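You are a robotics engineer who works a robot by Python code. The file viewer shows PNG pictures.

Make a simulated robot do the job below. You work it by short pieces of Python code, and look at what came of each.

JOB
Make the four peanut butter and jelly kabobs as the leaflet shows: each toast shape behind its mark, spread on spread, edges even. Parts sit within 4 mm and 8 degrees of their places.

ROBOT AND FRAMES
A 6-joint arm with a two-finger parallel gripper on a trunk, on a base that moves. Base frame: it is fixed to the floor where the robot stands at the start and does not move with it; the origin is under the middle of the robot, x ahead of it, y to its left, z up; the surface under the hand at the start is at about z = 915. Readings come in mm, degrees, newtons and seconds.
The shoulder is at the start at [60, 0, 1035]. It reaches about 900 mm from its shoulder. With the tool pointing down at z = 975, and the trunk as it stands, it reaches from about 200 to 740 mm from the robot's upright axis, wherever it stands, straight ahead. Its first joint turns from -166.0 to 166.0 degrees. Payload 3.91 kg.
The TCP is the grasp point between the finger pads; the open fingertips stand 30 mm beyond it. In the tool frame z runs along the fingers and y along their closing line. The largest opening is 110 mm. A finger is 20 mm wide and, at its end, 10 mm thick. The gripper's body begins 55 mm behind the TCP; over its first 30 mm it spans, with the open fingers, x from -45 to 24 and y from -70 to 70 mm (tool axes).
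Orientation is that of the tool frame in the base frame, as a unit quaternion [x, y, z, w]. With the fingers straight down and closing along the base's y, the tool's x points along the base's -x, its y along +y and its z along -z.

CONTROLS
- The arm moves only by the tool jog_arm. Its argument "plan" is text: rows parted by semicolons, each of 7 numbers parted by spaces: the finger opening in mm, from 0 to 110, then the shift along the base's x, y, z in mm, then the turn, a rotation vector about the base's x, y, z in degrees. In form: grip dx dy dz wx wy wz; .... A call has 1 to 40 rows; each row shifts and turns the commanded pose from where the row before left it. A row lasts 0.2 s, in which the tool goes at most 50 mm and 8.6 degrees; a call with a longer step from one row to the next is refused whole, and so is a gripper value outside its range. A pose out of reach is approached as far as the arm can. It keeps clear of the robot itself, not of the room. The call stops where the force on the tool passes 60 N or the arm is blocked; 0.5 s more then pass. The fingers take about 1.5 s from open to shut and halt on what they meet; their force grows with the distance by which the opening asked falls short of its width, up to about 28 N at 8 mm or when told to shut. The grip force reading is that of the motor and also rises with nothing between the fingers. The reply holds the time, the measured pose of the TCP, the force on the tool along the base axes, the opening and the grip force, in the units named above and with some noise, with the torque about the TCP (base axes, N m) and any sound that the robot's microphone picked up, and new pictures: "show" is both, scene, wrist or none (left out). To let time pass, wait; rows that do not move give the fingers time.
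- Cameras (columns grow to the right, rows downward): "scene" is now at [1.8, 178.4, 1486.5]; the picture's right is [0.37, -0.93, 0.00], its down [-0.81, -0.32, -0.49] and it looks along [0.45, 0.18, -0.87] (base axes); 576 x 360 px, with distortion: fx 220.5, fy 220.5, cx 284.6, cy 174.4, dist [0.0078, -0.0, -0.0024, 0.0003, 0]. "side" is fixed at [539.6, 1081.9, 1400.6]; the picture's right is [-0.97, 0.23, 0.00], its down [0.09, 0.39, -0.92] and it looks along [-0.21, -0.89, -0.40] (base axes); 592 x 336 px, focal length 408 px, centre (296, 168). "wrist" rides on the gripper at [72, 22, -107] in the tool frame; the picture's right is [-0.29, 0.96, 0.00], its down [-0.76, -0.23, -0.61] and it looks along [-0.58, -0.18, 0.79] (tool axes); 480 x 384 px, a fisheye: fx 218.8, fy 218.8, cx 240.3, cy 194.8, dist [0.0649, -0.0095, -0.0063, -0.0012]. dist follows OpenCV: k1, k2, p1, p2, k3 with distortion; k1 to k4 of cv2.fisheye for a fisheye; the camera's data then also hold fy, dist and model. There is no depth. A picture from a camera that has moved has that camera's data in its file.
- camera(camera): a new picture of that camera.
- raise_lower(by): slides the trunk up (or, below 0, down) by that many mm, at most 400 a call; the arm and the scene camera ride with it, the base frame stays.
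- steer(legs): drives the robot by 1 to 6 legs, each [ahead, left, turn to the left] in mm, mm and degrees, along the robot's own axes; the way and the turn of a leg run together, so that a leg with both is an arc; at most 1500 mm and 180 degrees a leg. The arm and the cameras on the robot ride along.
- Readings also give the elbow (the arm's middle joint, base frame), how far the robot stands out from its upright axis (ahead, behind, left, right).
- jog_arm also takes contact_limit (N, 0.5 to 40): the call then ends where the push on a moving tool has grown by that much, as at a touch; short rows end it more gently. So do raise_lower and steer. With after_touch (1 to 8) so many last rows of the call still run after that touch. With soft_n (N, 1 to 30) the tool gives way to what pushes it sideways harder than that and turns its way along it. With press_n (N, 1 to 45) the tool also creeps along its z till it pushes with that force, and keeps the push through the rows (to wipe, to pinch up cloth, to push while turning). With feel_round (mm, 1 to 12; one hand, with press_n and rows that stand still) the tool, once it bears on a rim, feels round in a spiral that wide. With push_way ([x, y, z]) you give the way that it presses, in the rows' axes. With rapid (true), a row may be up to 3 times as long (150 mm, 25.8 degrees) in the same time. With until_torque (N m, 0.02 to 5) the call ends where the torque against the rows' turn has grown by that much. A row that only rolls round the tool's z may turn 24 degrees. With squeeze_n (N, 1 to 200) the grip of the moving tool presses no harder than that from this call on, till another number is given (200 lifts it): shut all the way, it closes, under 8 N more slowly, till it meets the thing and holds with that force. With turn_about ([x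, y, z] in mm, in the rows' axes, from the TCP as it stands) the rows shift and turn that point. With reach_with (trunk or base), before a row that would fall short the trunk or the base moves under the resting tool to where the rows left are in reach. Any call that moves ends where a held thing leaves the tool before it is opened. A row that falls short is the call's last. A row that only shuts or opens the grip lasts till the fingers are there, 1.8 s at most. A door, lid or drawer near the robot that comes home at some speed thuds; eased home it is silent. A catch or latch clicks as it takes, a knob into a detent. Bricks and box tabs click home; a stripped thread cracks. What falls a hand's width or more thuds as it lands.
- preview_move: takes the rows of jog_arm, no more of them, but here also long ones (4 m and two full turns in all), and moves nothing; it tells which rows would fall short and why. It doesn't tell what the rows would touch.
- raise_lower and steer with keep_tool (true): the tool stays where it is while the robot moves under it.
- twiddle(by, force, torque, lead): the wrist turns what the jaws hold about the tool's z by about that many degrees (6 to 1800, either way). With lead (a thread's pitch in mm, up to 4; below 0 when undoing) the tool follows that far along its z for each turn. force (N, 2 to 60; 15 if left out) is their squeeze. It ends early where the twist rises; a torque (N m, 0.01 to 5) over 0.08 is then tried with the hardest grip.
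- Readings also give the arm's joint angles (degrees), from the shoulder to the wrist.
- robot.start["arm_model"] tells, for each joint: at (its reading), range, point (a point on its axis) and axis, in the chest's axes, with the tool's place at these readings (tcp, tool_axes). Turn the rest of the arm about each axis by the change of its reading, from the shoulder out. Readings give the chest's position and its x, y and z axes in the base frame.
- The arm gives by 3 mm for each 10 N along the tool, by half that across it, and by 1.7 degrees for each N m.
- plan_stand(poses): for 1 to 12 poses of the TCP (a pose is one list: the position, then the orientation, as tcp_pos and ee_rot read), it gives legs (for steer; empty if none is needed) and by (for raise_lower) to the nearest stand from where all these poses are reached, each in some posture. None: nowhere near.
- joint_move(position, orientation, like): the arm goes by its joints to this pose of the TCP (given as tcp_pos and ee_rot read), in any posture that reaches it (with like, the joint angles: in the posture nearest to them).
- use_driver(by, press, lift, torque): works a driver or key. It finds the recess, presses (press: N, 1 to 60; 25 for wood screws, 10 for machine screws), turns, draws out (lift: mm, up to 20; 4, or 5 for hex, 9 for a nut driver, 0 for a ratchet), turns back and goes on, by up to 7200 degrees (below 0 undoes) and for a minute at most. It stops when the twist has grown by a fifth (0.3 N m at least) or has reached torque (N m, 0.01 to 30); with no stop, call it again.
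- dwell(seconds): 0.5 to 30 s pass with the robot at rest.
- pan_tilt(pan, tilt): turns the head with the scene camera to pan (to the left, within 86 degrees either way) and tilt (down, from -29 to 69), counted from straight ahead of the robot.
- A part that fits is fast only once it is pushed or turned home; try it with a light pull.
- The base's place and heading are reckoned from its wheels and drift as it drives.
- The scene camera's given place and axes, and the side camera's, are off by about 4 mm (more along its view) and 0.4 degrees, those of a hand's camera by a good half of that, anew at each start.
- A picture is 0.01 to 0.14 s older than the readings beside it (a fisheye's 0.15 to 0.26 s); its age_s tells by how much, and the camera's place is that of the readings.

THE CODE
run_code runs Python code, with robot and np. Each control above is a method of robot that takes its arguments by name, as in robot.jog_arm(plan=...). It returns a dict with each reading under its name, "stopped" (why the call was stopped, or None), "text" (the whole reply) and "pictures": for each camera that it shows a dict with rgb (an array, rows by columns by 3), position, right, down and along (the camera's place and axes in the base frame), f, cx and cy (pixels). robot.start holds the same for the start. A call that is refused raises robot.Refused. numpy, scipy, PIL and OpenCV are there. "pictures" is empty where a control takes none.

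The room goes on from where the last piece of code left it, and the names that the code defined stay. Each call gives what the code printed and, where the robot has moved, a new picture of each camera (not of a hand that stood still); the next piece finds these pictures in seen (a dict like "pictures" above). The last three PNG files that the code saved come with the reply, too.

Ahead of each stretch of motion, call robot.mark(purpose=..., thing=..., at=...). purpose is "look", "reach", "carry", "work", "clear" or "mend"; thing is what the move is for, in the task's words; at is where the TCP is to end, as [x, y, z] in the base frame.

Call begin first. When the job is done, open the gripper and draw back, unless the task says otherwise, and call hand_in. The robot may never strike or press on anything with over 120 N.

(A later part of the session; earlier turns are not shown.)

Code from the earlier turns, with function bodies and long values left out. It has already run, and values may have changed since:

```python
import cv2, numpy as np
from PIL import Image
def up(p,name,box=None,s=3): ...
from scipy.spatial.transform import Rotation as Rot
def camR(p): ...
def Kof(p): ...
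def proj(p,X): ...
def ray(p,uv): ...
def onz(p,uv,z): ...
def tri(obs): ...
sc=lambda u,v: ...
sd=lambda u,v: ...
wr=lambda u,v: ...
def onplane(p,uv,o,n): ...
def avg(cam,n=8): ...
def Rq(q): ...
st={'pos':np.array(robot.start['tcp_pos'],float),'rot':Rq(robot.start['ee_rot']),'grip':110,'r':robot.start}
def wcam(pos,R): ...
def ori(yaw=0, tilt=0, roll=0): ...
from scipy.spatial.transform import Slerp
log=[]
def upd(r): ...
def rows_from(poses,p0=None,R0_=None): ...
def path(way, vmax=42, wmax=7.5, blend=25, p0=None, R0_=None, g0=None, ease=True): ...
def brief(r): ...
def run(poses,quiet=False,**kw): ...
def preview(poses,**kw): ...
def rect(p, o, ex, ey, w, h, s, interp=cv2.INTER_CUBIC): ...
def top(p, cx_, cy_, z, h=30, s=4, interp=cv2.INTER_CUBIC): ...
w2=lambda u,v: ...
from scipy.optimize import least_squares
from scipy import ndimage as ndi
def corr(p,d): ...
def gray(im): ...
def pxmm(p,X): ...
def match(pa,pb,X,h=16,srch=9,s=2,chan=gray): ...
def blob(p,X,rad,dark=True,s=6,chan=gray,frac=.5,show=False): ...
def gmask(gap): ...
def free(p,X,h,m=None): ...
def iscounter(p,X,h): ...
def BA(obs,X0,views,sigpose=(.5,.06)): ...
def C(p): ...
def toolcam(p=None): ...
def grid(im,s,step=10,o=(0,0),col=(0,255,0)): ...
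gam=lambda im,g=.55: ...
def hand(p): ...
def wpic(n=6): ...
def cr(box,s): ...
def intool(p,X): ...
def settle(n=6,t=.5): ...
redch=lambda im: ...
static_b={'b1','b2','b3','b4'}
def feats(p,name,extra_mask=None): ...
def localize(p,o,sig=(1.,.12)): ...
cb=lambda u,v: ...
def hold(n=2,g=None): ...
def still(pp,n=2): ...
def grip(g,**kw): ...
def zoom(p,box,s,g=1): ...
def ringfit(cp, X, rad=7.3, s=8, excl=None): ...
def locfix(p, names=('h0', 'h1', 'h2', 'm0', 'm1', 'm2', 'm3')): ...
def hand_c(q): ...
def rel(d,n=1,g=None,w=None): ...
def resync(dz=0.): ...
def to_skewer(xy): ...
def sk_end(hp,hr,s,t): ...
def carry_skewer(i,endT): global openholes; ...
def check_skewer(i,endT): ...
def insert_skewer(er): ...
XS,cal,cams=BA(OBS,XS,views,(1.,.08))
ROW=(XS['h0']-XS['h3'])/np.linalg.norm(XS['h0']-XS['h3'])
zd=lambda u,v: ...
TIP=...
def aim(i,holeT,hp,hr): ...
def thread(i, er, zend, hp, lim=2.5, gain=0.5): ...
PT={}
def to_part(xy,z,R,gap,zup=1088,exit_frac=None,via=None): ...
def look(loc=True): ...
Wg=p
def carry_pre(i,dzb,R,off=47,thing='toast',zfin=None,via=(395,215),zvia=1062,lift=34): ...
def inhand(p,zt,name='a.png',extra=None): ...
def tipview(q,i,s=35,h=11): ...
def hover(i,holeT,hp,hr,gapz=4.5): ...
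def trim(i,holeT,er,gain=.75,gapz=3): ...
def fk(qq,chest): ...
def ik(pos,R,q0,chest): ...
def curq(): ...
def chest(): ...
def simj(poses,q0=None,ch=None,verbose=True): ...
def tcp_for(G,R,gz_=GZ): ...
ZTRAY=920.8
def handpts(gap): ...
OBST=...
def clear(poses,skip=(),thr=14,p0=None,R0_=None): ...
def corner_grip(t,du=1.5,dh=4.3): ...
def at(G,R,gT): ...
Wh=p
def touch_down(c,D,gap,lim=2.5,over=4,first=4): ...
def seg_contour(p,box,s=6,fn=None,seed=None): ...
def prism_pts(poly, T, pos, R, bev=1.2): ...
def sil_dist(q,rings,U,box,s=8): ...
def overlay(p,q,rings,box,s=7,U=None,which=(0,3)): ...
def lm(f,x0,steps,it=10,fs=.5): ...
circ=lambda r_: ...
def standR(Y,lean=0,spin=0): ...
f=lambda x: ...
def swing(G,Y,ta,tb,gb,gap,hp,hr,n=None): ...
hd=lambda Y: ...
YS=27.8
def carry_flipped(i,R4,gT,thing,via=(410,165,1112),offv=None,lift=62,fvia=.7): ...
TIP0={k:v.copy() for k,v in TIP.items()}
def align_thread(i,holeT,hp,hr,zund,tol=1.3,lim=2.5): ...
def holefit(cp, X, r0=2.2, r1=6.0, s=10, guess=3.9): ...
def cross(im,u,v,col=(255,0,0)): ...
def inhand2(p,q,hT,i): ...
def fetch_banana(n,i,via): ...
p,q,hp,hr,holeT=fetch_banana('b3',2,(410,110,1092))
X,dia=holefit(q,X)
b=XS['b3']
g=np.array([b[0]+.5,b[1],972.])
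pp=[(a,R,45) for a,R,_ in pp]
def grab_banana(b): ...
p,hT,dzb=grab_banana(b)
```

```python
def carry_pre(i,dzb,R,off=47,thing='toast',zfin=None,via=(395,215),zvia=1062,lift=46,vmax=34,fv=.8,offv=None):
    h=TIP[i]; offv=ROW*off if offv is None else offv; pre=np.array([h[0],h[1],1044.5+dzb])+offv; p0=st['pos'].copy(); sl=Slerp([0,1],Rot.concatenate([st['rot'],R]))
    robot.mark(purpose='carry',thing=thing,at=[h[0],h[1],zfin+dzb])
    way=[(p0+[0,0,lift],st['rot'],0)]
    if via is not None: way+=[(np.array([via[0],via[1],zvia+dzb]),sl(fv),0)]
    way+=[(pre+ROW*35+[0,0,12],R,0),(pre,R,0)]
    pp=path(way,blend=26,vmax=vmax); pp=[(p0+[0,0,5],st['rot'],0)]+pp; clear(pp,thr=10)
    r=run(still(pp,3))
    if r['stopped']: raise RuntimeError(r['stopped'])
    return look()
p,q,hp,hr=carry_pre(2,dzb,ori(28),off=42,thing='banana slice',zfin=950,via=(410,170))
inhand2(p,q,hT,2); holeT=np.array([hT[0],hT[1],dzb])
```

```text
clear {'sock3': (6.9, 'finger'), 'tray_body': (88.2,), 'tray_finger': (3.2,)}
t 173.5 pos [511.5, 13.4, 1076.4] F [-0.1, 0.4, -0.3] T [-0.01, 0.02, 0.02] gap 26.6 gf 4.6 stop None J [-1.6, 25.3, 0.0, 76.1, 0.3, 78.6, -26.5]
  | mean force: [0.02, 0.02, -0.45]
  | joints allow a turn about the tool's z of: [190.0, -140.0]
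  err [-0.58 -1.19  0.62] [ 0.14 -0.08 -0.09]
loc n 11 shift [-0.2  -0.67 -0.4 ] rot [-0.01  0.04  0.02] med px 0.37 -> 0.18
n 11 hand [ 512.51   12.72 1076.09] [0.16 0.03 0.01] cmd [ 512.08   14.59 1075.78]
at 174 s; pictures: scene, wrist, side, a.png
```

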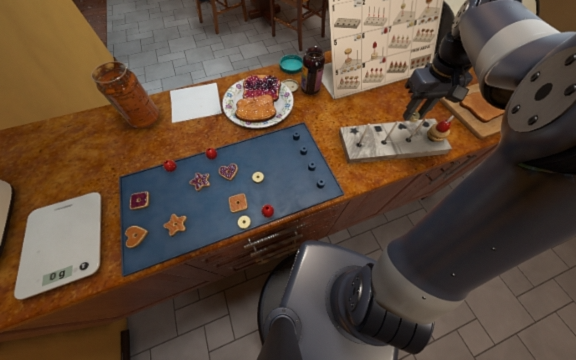

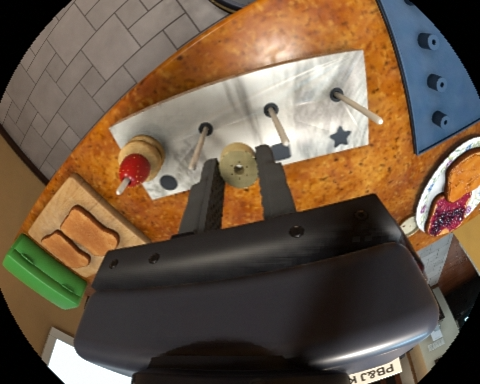

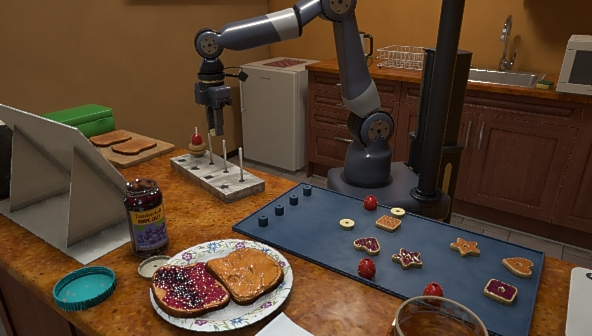

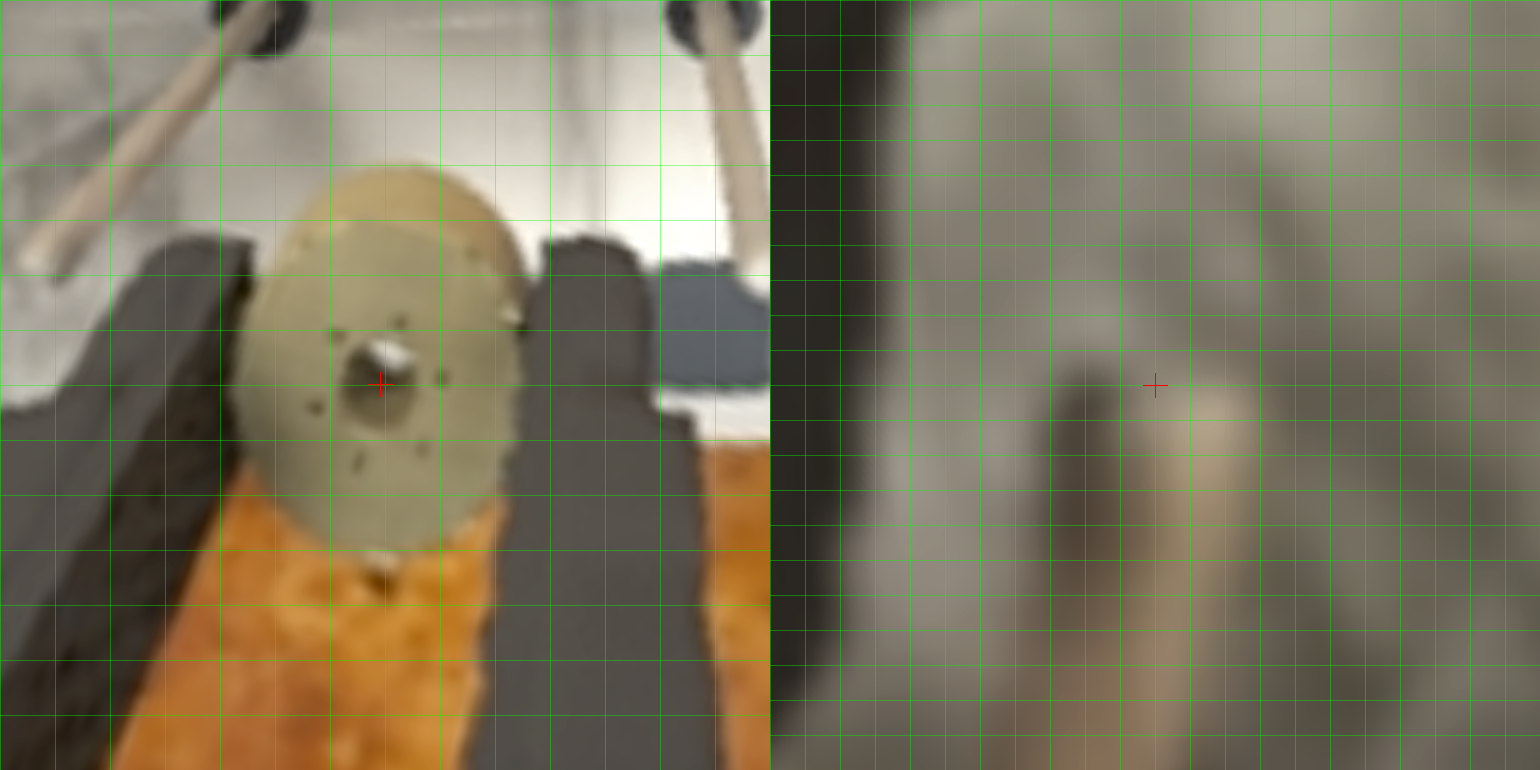

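```python
p,q,hp,hr,ok=align_thread(2,holeT,hp,hr,982.7-dzb)
Image.fromarray(zoom(p,(180,110,300,230),6,.8)).save('b.png')
def fetch_banana(n,i,via,via2):
    b=XS[n]; robot.mark(purpose='reach',thing='banana slice',at=[b[0],b[1],953])
    static_b.discard(n); OBST.pop(n,None)
    pp=to_part(b,970,ori(28),46,zup=1092,via=via); clear(pp,thr=10); run(still(pp,3))
    p,hT,dzb=grab_banana(b)
    p,q,hp,hr=carry_pre(i,dzb,ori(28),off=42,thing='banana slice',zfin=950,via=via2)
    inhand2(p,q,hT,i); return p,q,hp,hr,np.array([hT[0],hT[1],dzb])
if ok:
    robot.mark(purpose='clear',thing='banana slice',at=(st['pos']+[0,0,100]).tolist()); run(hold(1,46),quiet=True)
    p,q,hp,hr,holeT=fetch_banana('b2',1,(400,160,1092),(415,180))
```

```text
tip - hole [ 19.07 -34.91  -9.31]
loc n 12 shift [-0.61  0.57  0.84] rot [-0.02  0.05 -0.02] med px 0.89 -> 0.12
n 12 hand [ 530.58  -19.95 1070.97] [0.23 0.1  0.05] cmd [ 531.15  -20.31 1070.97]
tip - hole [ 1.04 -2.28 -4.19]
loc n 11 shift [-0.38 -0.48  1.43] rot [-0.03  0.01 -0.02] med px 0.56 -> 0.15
n 11 hand [ 530.96  -22.07 1068.92] [0.26 0.06 0.04] cmd [ 531.93  -22.03 1069.77]
tip - hole [ 0.64 -0.17 -2.14]
t 180.5 pos [531.4, -21.4, 983.8] F [0.1, 0.1, -0.3] T [0.0, -0.02, 0.04] gap 26.6 gf 4.0 stop None J [2.8, 33.8, 0.0, 80.4, 0.3, 65.8, -30.9]
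  | joints allow a turn about the tool's z of: [200.0, -140.0]
  err [-0.85  0.71  0.24] [ 0.14 -0.08 -0.09]
loc n 7 shift [-0.11  0.1   0.44] rot [-0.07  0.16  0.07] med px 1.13 -> 0.11
n 7 hand [531.75 -22.05 984.19] [0.33 0.11 0.05] cmd [532.25 -22.11 983.56]
underside at [531.81 -22.32 952.91] wanted z 951.419961366507
 clear {'tray_body': (104.2,)}
t 185.2 pos [252.5, 355.2, 969.7] F [0.2, 0.4, 0.3] T [0.01, 0.02, 0.01] gap 45.4 gf 0.1 stop None J [-61.3, 25.7, 0.0, 95.6, 0.2, 58.5, 33.2]
  | mean force: [0.32, -0.21, -0.32]
  | joints allow a turn about the tool's z of: [140.0, -200.0]
  err [-2.61  1.55 -0.3 ] [ 0.14 -0.08 -0.09]
loc n 11 shift [0.45 0.18 1.12] rot [-0.06  0.02  0.01] med px 0.99 -> 0.03
n 11 hand [253.48 355.65 970.49] [ 0.19  0.14 -0.04] cmd [255.11 353.65 970.  ]
slice [254.83 353.51 932.51] 8.136611233127464 [255.11 353.65 932.51]
t 189.7 pos [253.9, 350.7, 952.8] F [-0.1, 0.2, 0.6] T [0.01, -0.04, 0.0] gap 26.7 gf 4.1 stop None J [-60.9, 27.1, 0.0, 97.3, 0.2, 55.4, 32.8]
  | mean force: [-0.07, 0.02, 0.15]
  | joints allow a turn about the tool's z of: [140.0, -200.0]
  err [-2.15 -1.45  0.69] [ 0.14 -0.08 -0.09]
loc n 7 shift [ 0.53  0.44 -0.75] rot [-0.01  0.06  0.11] med px 0.51 -> 0.06
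n 7 hand [254.41 351.26 952.49] [ 0.3   0.11 -0.02] cmd [256.05 352.15 952.11]
hole in tool [-1.75 -0.55 19.99] 8.445039129505533 dzb 31.68966672381339
 clear {'tray_body': (87.6,), 'tray_finger': (2.6,)}
t 193.4 pos [476.8, 81.5, 1076.1] F [0.4, 0.8, -0.5] T [-0.01, -0.03, 0.01] gap 26.6 gf 3.8 stop None J [-11.0, 20.9, 0.0, 81.9, 0.2, 77.1, -17.1]
  | mean force: [0.07, -0.4, -0.22]
  | joints allow a turn about the tool's z of: [190.0, -150.0]
  err [ 0.82 -0.85 -0.09] [ 0.14 -0.08 -0.09]
loc n 9 shift [-0.31 -0.7   0.11] rot [ 0.03 -0.03 -0.04] med px 0.67 -> 0.09
n 9 hand [ 475.4    81.85 1076.48] [ 0.2   0.14 -0.01] cmd [ 475.98   82.35 1076.19]
at 193 s; pictures: scene, wrist, side, b.png, a.png
```

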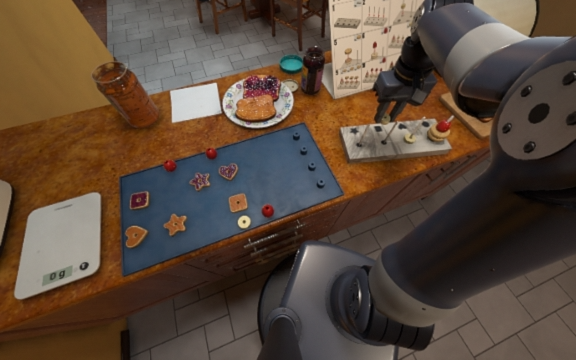

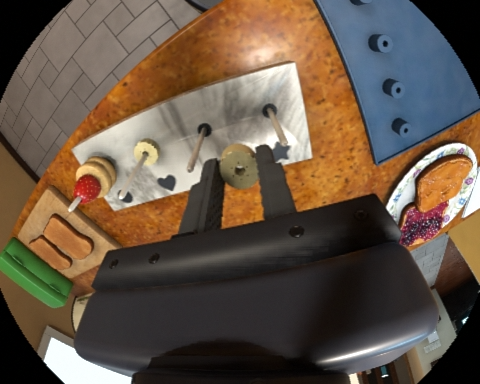

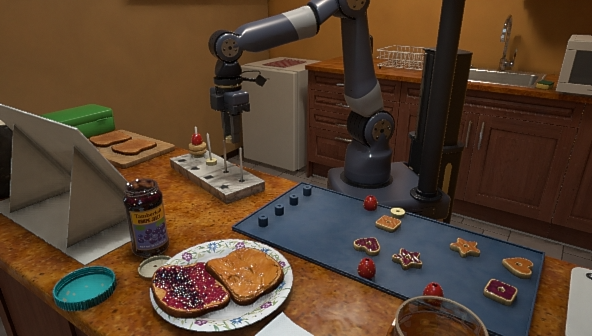

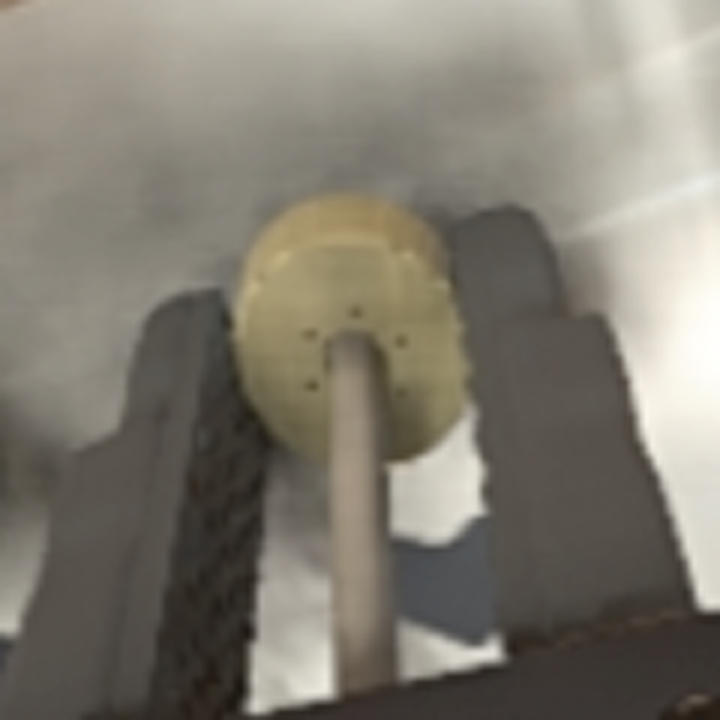

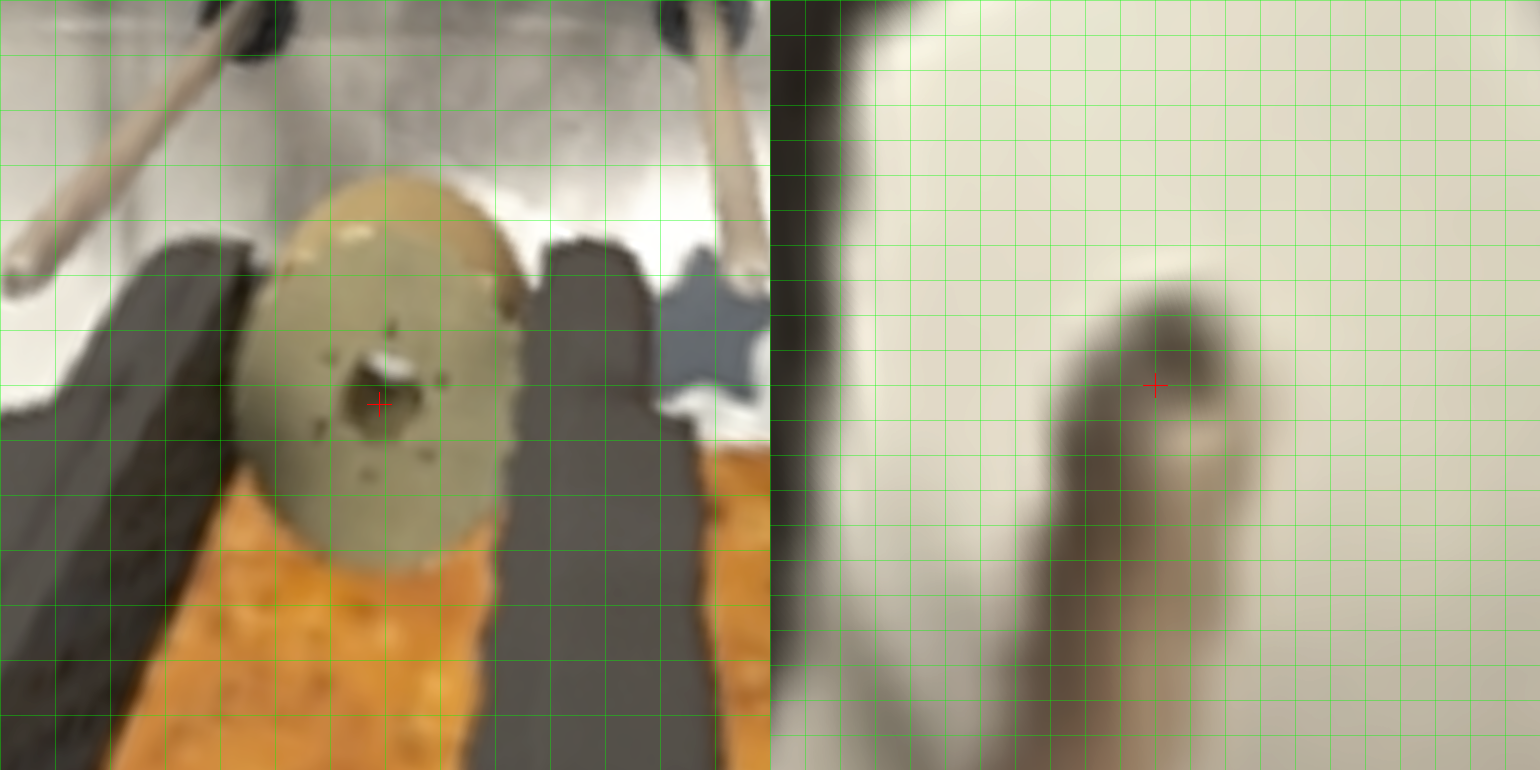

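```python
TIP[1]=TIP0[1]+[.6,-.4,0]
p,q,hp,hr,ok=align_thread(1,holeT,hp,hr,982.5-holeT[2])
Image.fromarray(zoom(p,(180,110,300,230),5,.8)).save('b.png')
if ok:
    robot.mark(purpose='clear',thing='banana slice',at=(st['pos']+[0,0,100]).tolist()); run(hold(1,46),quiet=True)
    XS['b4']=np.array([123.4,331.6,932.5])
    p,q,hp,hr,holeT=fetch_banana('b4',0,(360,170,1092),(370,200))
```

```text
tip - hole [ 19.06 -37.49  -9.29]
loc n 7 shift [-0.1  -0.67  1.92] rot [-0.06 -0.01 -0.01] med px 1.05 -> 0.14
n 7 hand [ 495.71   43.92 1071.99] [ 0.23  0.15 -0.01] cmd [ 495.04   44.86 1071.4 ]
tip - hole [-1.25  0.43 -4.8 ]
loc n 7 shift [-0.77  0.08  1.82] rot [-0.02  0.06 -0.02] med px 0.67 -> 0.11
n 7 hand [ 494.42   43.77 1070.32] [ 0.23  0.21 -0.02] cmd [ 494.29   45.11 1069.6 ]
tip - hole [ 0.08  0.57 -3.12]
t 201.2 pos [494.9, 46.2, 981.4] F [-0.5, -0.8, 1.1] T [0.0, -0.02, -0.02] gap 26.6 gf 3.8 stop stopped in row 22: the force on the tool changed by as much as was asked; the commanded pose now lies on the row's line, as far along as the tool got J [-5.7, 29.1, 0.0, 88.1, 0.3, 62.8, -22.4]
  | joints allow a turn about the tool's z of: [190.0, -150.0]
  | stopped in row 22: the force on the tool changed by as much as was asked; the commanded pose now lies on the row's line, as far along as the tool got
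  err [0. 0. 0.] [0. 0. 0.]
loc n 3 shift [-0.71 -0.51  0.55] rot [ 0.01 -0.02  0.04] med px 0.58 -> 0.07
n 3 hand [493.74  44.27 982.15] [ 0.25  0.13 -0.05] cmd [494.33  45.39 981.4 ]
underside at [495.47  44.74 950.46] wanted z 950.8103332761866
 clear {'sk0': (8.2, 'body'), 'sk1': (9.3, 'body'), 'sk2': (8.1, 'body'), 'tray_body': (104.2,)}
t 206.1 pos [122.6, 331.4, 970.1] F [-0.7, 0.7, 0.6] T [-0.01, 0.02, 0.03] gap 45.5 gf 0.0 stop None J [-79.3, 16.7, 0.0, 108.1, 0.1, 55.0, 51.2]
  | mean force: [0.21, -0.04, -0.28]
  | joints allow a turn about the tool's z of: [120.0, -220.0]
  err [-0.8 -0.2  0.1] [ 0.14 -0.08 -0.09]
n 1 hand [121.77 329.8  970.37] [ 0.2   0.06 -0.04] cmd [123.4 331.6 970. ]
slice [123.12 330.35 932.5 ] 8.61241342536435 [123.4 331.6 932.5]
t 209.5 pos [122.9, 330.9, 953.3] F [-0.3, -0.9, -0.1] T [-0.02, -0.02, 0.0] gap 26.6 gf 5.6 stop None J [-78.9, 18.9, 0.0, 109.0, 0.2, 52.0, 50.8]
  | mean force: [-0.06, -0.03, 0.21]
  | joints allow a turn about the tool's z of: [120.0, -220.0]
  err [-1.45 -1.08  1.07] [ 0.08  0.14 -0.09]
n 0 hand [123.37 331.92 953.26] [0.13 0.22 0.01] cmd [124.35 331.98 952.23]
hole in tool [ 0.65 -0.71 20.76] 7.316435233510166 dzb 32.460194193099255
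 clear {'tray_body': (87.7,), 'tray_finger': (2.7,)}
t 213.4 pos [439.4, 150.6, 1076.6] F [-0.1, 0.1, -0.2] T [0.02, 0.0, 0.03] gap 26.5 gf 4.4 stop None J [-21.6, 18.6, 0.0, 84.7, 0.1, 76.8, -6.4]
  | mean force: [-0.07, -0.18, -0.36]
  | joints allow a turn about the tool's z of: [170.0, -160.0]
  err [-0.12 -0.36 -0.36] [ 0.08  0.14 -0.09]
loc n 18 shift [-1.09 -0.24  0.53] rot [-0.01 -0.01 -0.01] med px 0.54 -> 0.11
n 18 hand [ 439.2   150.94 1077.79] [ 0.    0.27 -0.07] cmd [ 439.52  150.96 1076.96]
at 213 s; pictures: scene, wrist, side, b.png, a.png
```

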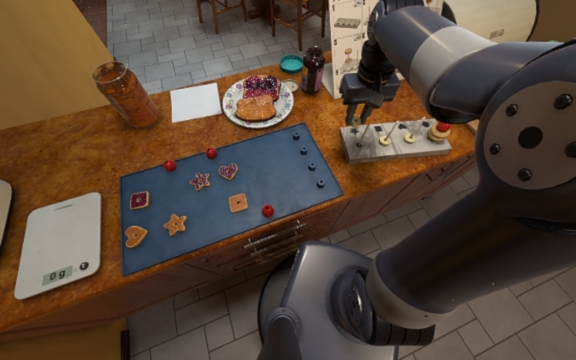

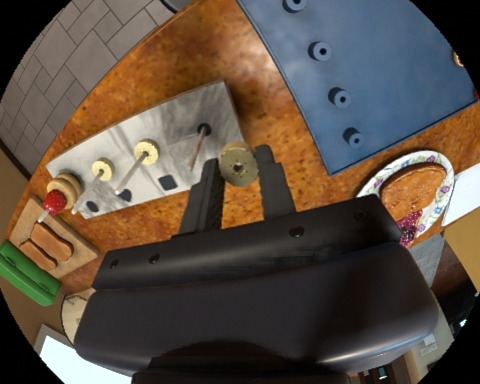

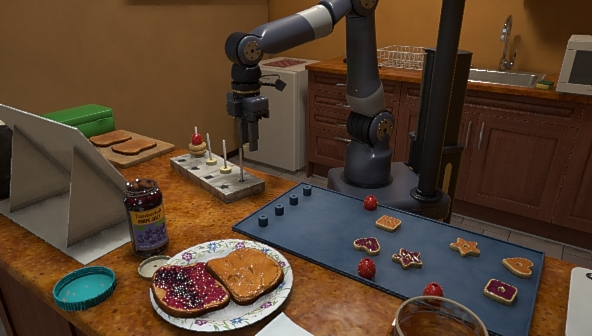

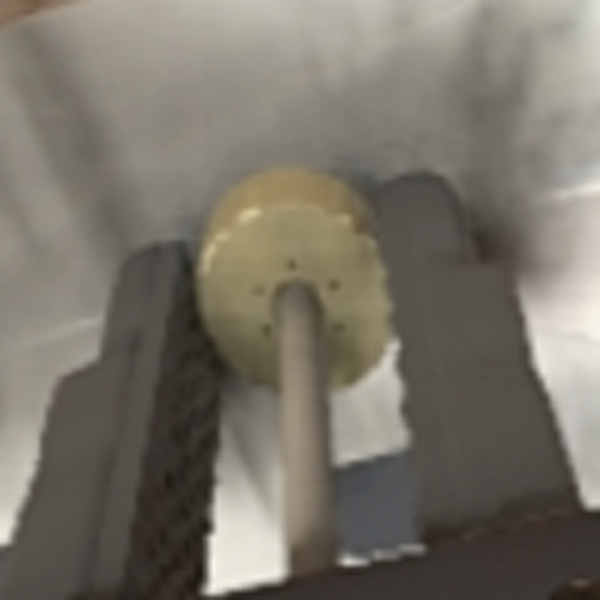

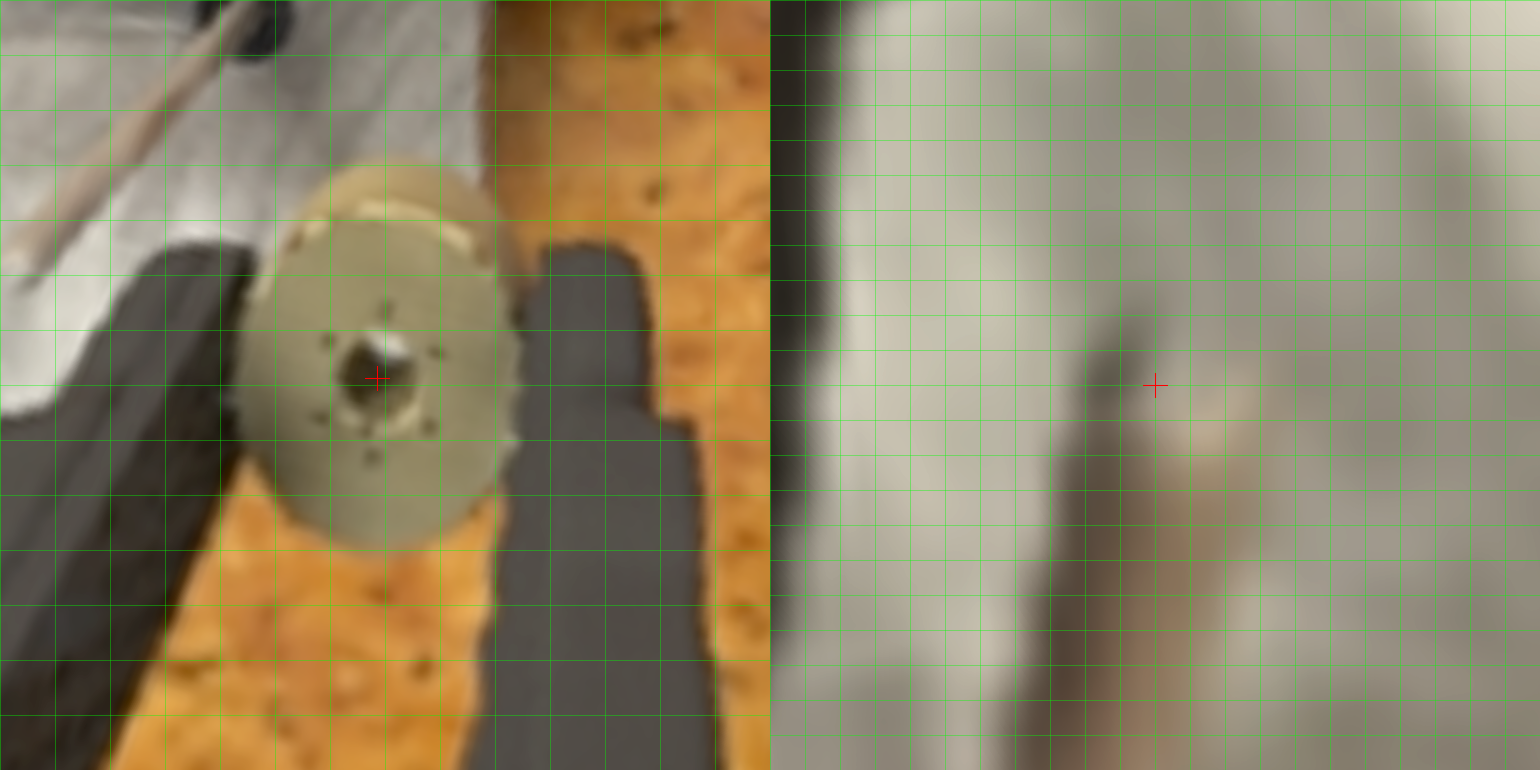

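```python
TIP[0]=TIP0[0]+[.5,-.7,0]; holeT[0]=.3
p,q,hp,hr,ok=align_thread(0,holeT,hp,hr,983.5-holeT[2])
if ok:
    robot.mark(purpose='clear',thing='banana slice',at=(st['pos']+[0,0,100]).tolist()); run(hold(1,46))
Sb=avg('scene',8); cSb=C(Sb)
ims=[]
for k in('PBhe','PBsq','PBst'):
    ims.append(np.vstack([grid(gam(top(c_,PT[k][0],PT[k][1],932,38,6),.8),6,10,(8,8)) for c_ in(cSb,C(Wh) if k=='PBhe' else (C(Wg) if k=='PBst' else cams['We']))]))
Image.fromarray(np.hstack(ims)).save('a.png')
ims=[]
for k in('Jhe','Jsq','Jst'):
    ims.append(np.vstack([grid(gam(top(c_,PT[k][0],PT[k][1],932,38,6),.8),6,10,(8,8)) for c_ in(cSb,C(Wh) if k=='Jsq' else (cams['W0'] if k=='Jst' else cams['Wf']))]))
Image.fromarray(np.hstack(ims)).save('b.png')
```

```text
tip - hole [ 20.51 -37.07  -9.83]
loc n 11 shift [-0.55  0.12  0.04] rot [ 0.   -0.05 -0.01] med px 0.27 -> 0.22
n 11 hand [ 460.1   113.64 1072.28] [ 0.02  0.29 -0.07] cmd [ 460.03  113.89 1071.63]
tip - hole [-0.38  0.22 -4.32]
t 219.8 pos [461.0, 113.6, 983.0] F [-0.3, -0.2, 0.5] T [-0.01, -0.01, 0.0] gap 26.5 gf 4.8 stop None J [-15.7, 26.2, 0.0, 92.1, 0.1, 61.8, -12.3]
  | joints allow a turn about the tool's z of: [180.0, -160.0]
  err [ 1.16 -0.4   0.15] [ 0.08  0.14 -0.09]
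loc n 3 shift [-0.97 -0.44  1.43] rot [-0.1  -0.11 -0.03] med px 1.66 -> 0.12
n 3 hand [459.6  113.34 983.64] [ 0.    0.24 -0.15] cmd [459.84 114.   982.85]
underside at [459.53 112.58 951.18] wanted z 951.0398058069007
t 220.6 pos [459.4, 113.4, 983.1] F [-0.2, 0.5, 0.3] T [0.01, 0.02, -0.02] gap 46.6 gf 0.0 stop None J [-15.8, 26.3, 0.0, 92.1, 0.1, 61.8, -12.1]
  | mean force: [0.05, 0.07, 0.04]
  | joints allow a turn about the tool's z of: [180.0, -160.0]
  err [-0.44 -0.6   0.25] [ 0.08  0.14 -0.09]
at 221 s; pictures: scene, wrist, side, a.png, b.png
```

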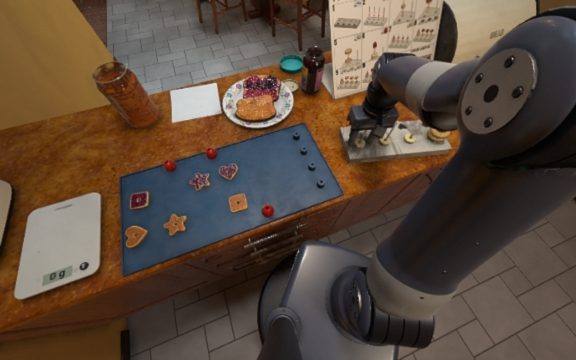

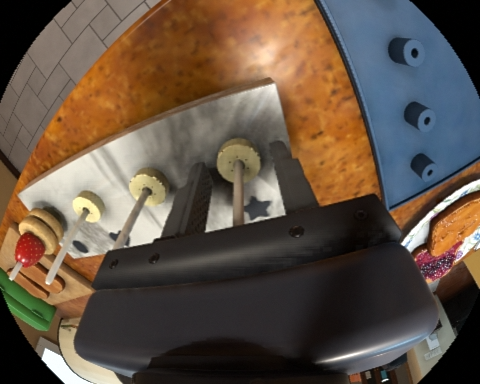

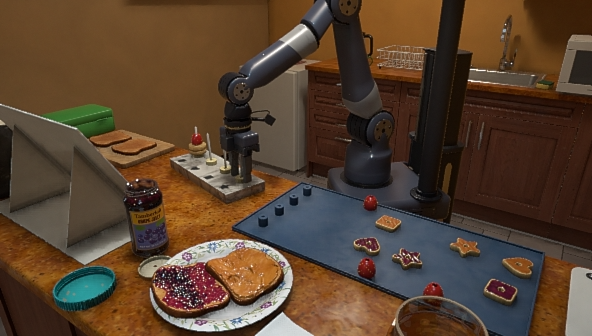

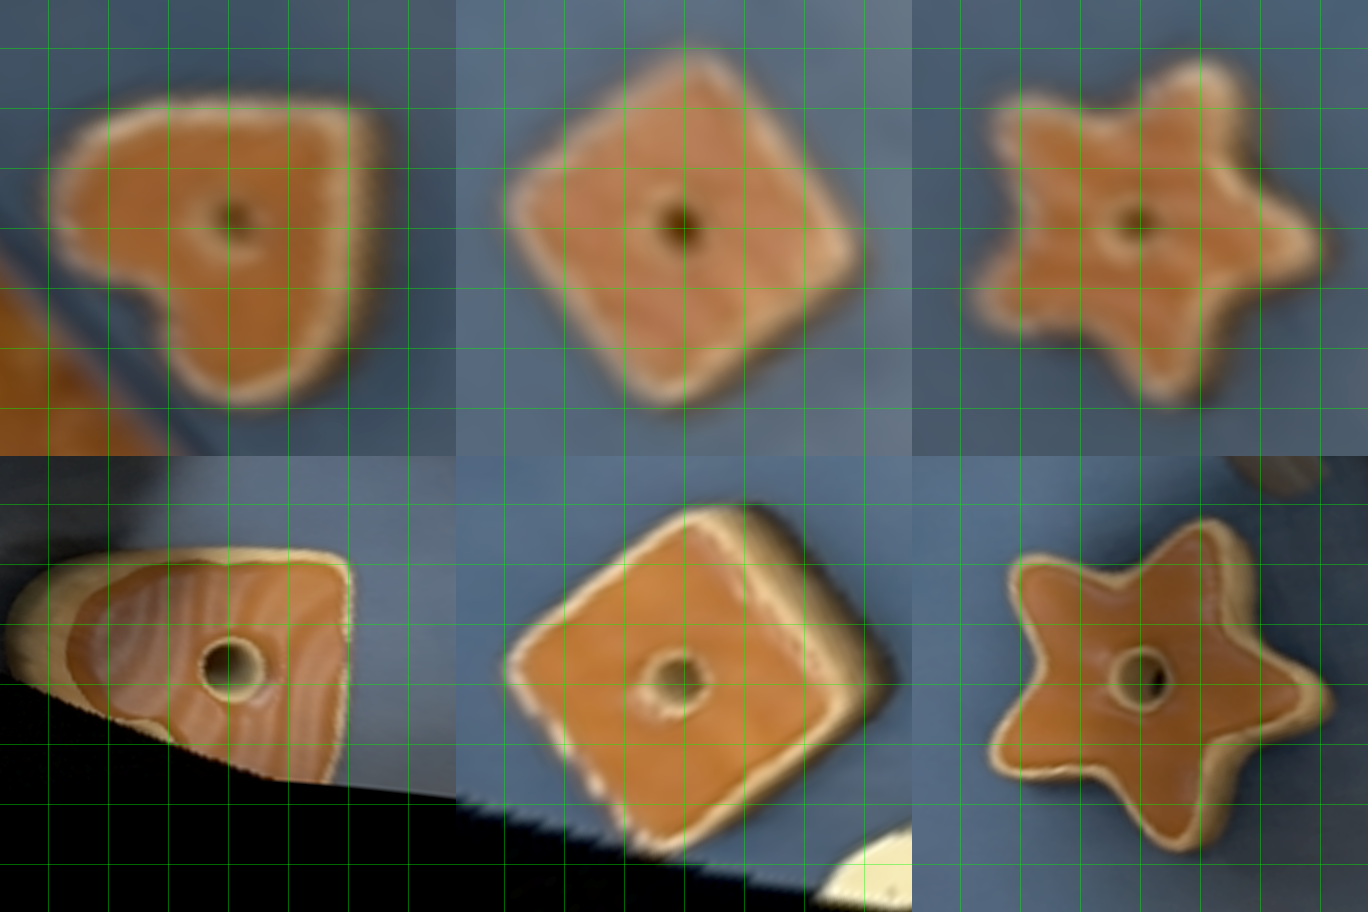

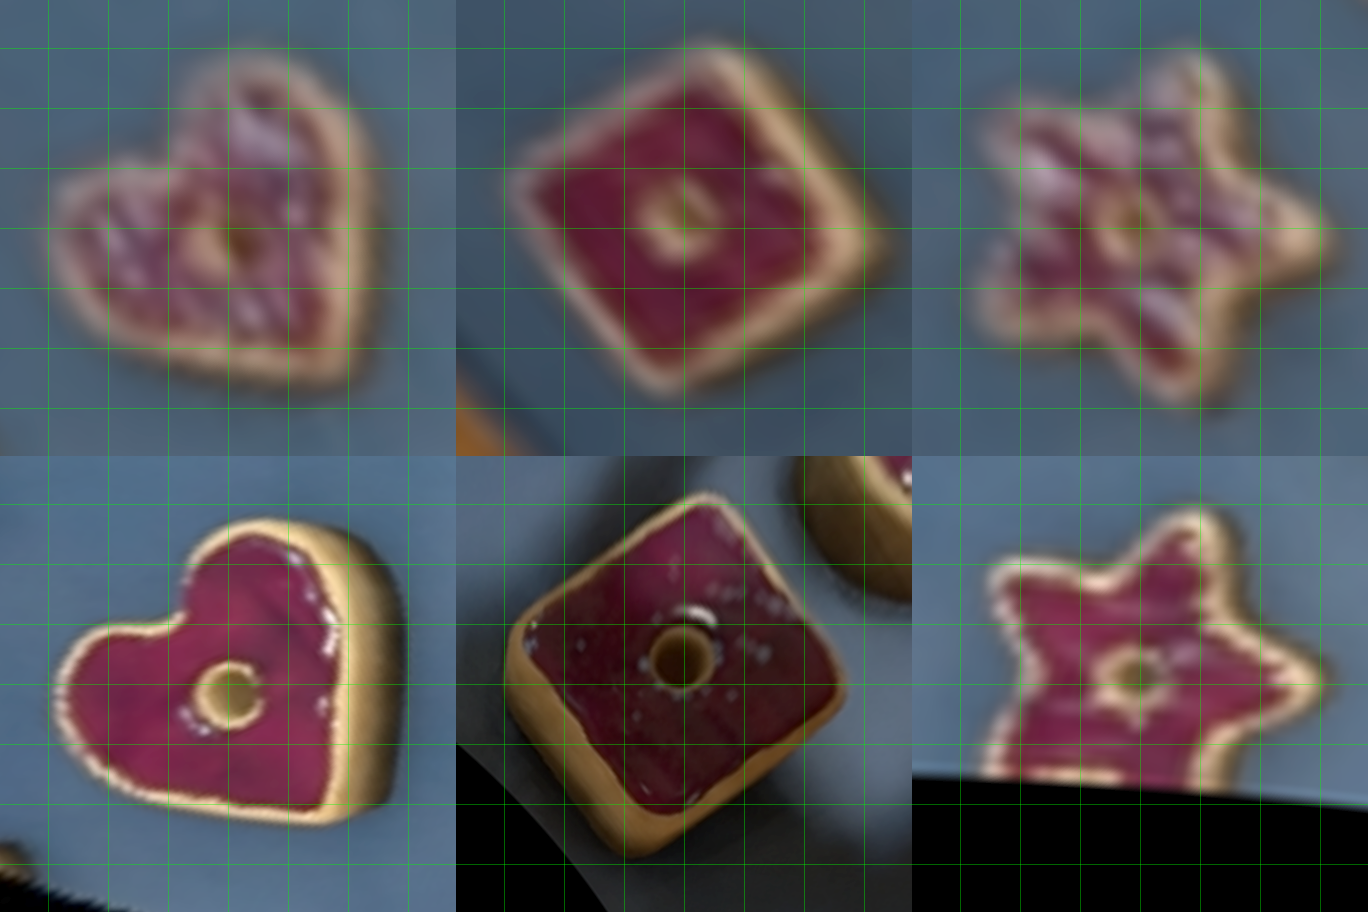

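```python
PT['PBhe']=np.array([-4.3,566.2,932.5]); Yp=-46
g=PT['PBhe']-hd(Yp)*5.5
OBST['rimL']=(np.array([-25,590.]),1,926)
for i in range(4): OBST['st%d'%i]=(TIP[i][:2],30,982)
OBST['berry3']=(TIP[3][:2],17,1015)
pp=to_part(g,970,ori(Yp),70,zup=1092,via=(330,270,1085)); simj(pp); clear(pp,skip=('PBhe',),thr=12); r=preview(pp)
if 'every row' in r['text']:
    robot.mark(purpose='reach',thing='peanut butter heart',at=[g[0],g[1],953])
    run(still(pp,3)); p,q,hp,hr=look(); Wi=p
    def toolview(p,zt,h=40,s=10,g_=.8): return grid(gam(rect(toolcam(p),[h,-h,zt],[0,1,0],[-1,0,0],2*h,2*h,s),g_),s,5)
    Image.fromarray(toolview(p,hp[2]-932.5)).save('a.png')
```

```text
end [-97.  50.  55.   0.  75. 143.] min [-97.  14.  52.  -0.  62. -12.] max [-16.  50.  92.   0.  80. 143.] maxstep [ 6.  5.  7.  0.  7. 13.] 
 clear {'sk0': (11.5, 'body'), 'sk1': (10.4, 'body'), 'st0': (0.0, 'finger'), 'tray_body': (104.2,)}
every row is in reach
t 225.7 pos [-9.4, 570.2, 969.3] F [-0.5, 0.0, 0.2] T [0.01, 0.0, -0.01] gap 69.4 gf 0.1 stop None J [-96.9, 49.3, 0.0, 56.3, -0.2, 74.3, 143.0]
  | mean force: [-0.1, 0.03, 0.08]
  | joints allow a turn about the tool's z of: [30.0, -310.0]
  err [-1.28  0.04 -0.7 ] [ 0.02 -0.26 -0.05]
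loc n 6 shift [ 0.44 -0.08  0.16] rot [-0.01  0.02  0.01] med px 0.35 -> 0.08
n 6 hand [ -7.51 570.53 970.03] [ 0.15 -0.23 -0.05] cmd [ -8.12 570.16 970.  ]
at 226 s; pictures: scene, wrist, side, a.png
```

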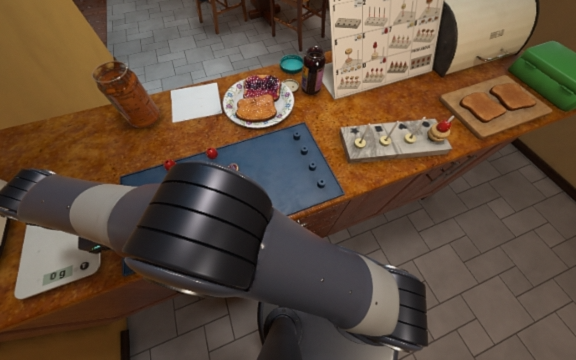

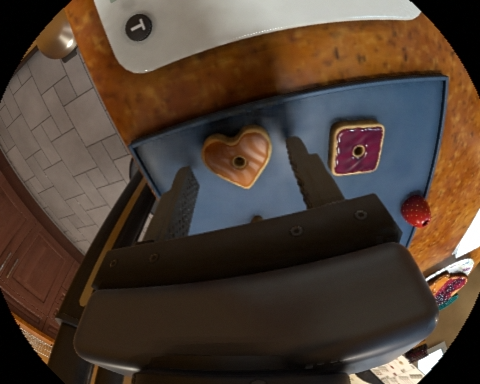

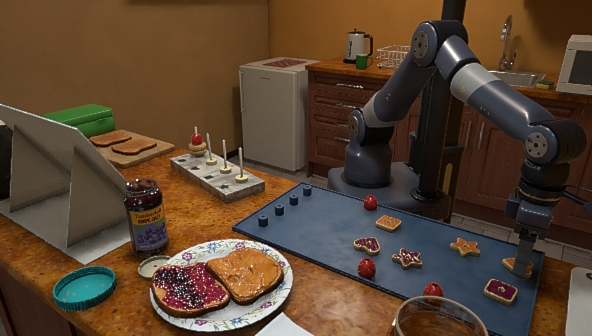

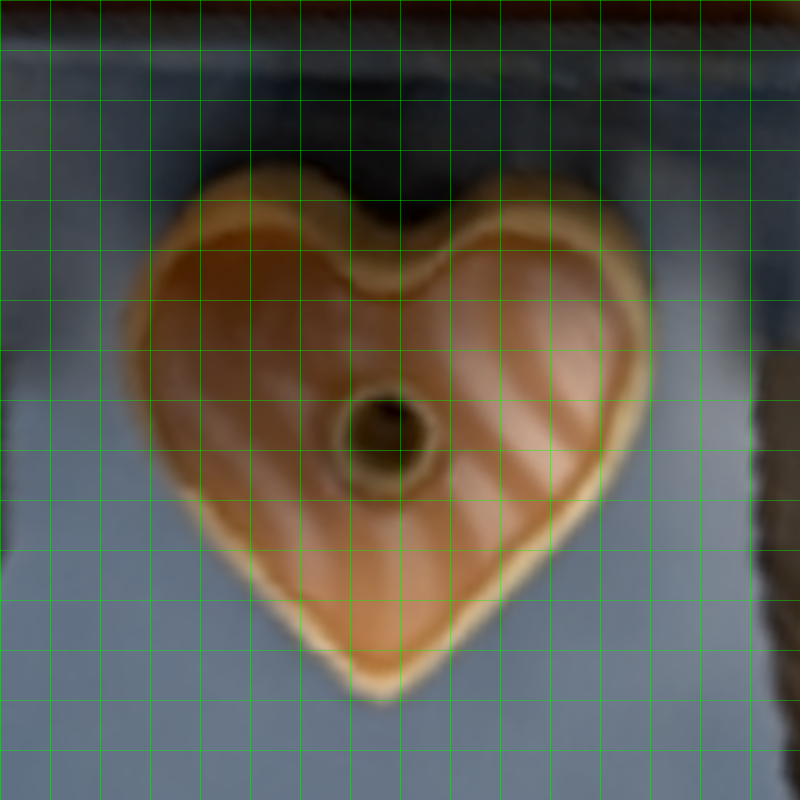

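```python
def descend_grip(dT,Ynew,gap,hp,hr,sq=4,zt=952.8):
    p0=st['pos'].copy(); c=hr.apply([dT[0],dT[1],0])*[1,1,0]; D=hp[2]-zt
    run([(p0+c*fc+[0,0,-D*f],ori(Ynew),gap) for fc,f in((.8,.25),(1,.6),(1,.9),(1,1))],quiet=True); run(hold(1,0)+hold(2,0),squeeze_n=sq)
    p,q,hp,hr=look(); return p,q,hp,hr
p,q,hp,hr=descend_grip([5.2,-1.2],-47,65,hp,hr)
zt=hp[2]-932.8; dzb=hp[2]-ZTRAY; hT,dia=holefit(toolcam(p),[-9,0,zt]); print(hT,dia,dzb); im0=cross(toolview(p,zt),(hT[1]+40)*10,(40-hT[0])*10)
OBST.pop('PBhe')
for i in range(3): OBST['st%d'%i]=(TIP[i][:2],16,957)
if p['gap']>40:
    p,q,hp,hr=carry_pre(2,dzb,ori(YS),thing='peanut butter heart',zfin=957,via=(380,215),offv=ROW*52-hd(YS)*9)
    Image.fromarray(np.hstack([im0,cross(toolview(p,zt),(hT[1]+40)*10,(40-hT[0])*10)])).save('a.png')
    Image.fromarray(cross(tipview(q,2),385,385)).save('b.png')
```

```text
t 229.1 pos [-12.6, 573.6, 952.1] F [0.1, 0.4, 1.4] T [-0.05, 0.02, -0.01] gap 51.5 gf 4.2 stop None J [-97.3, 50.9, 0.0, 56.5, -0.1, 72.3, 144.4]
  | mean force: [0.01, -0.01, 0.57]
  | joints allow a turn about the tool's z of: [20.0, -310.0]
  err [-0.01  0.53 -0.67] [ 0.06 -0.15 -0.03]
loc n 4 shift [ 0.67 -0.26  1.03] rot [-0.03  0.08  0.04] med px 1.24 -> 0.06
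n 4 hand [-11.48 573.51 952.17] [ 0.31 -0.16  0.02] cmd [-12.59 573.07 952.77]
[-8.92 -0.22 19.37] 7.786082112637626 31.36634046732354
 clear {'sk1': (9.9, 'finger'), 'tray_body': (88.2,), 'tray_finger': (3.2,)}
t 235.8 pos [500.1, 20.4, 1075.3] F [0.6, 0.6, 0.3] T [-0.03, 0.0, -0.02] gap 51.5 gf 3.0 stop None J [-2.5, 23.4, 0.0, 78.7, 0.0, 77.9, -25.4]
  | mean force: [-0.01, 0.11, -0.27]
  | joints allow a turn about the tool's z of: [190.0, -140.0]
  err [ 0.65  1.16 -0.57] [-0.03  0.11  0.08]
loc n 5 shift [ 0.56 -0.73  1.41] rot [-0.09 -0.08  0.02] med px 1.03 -> 0.14
n 5 hand [ 499.63   19.84 1075.88] [0.01 0.03 0.03] cmd [ 499.45   19.24 1075.87]
at 236 s; pictures: scene, wrist, side, a.png, b.png
```

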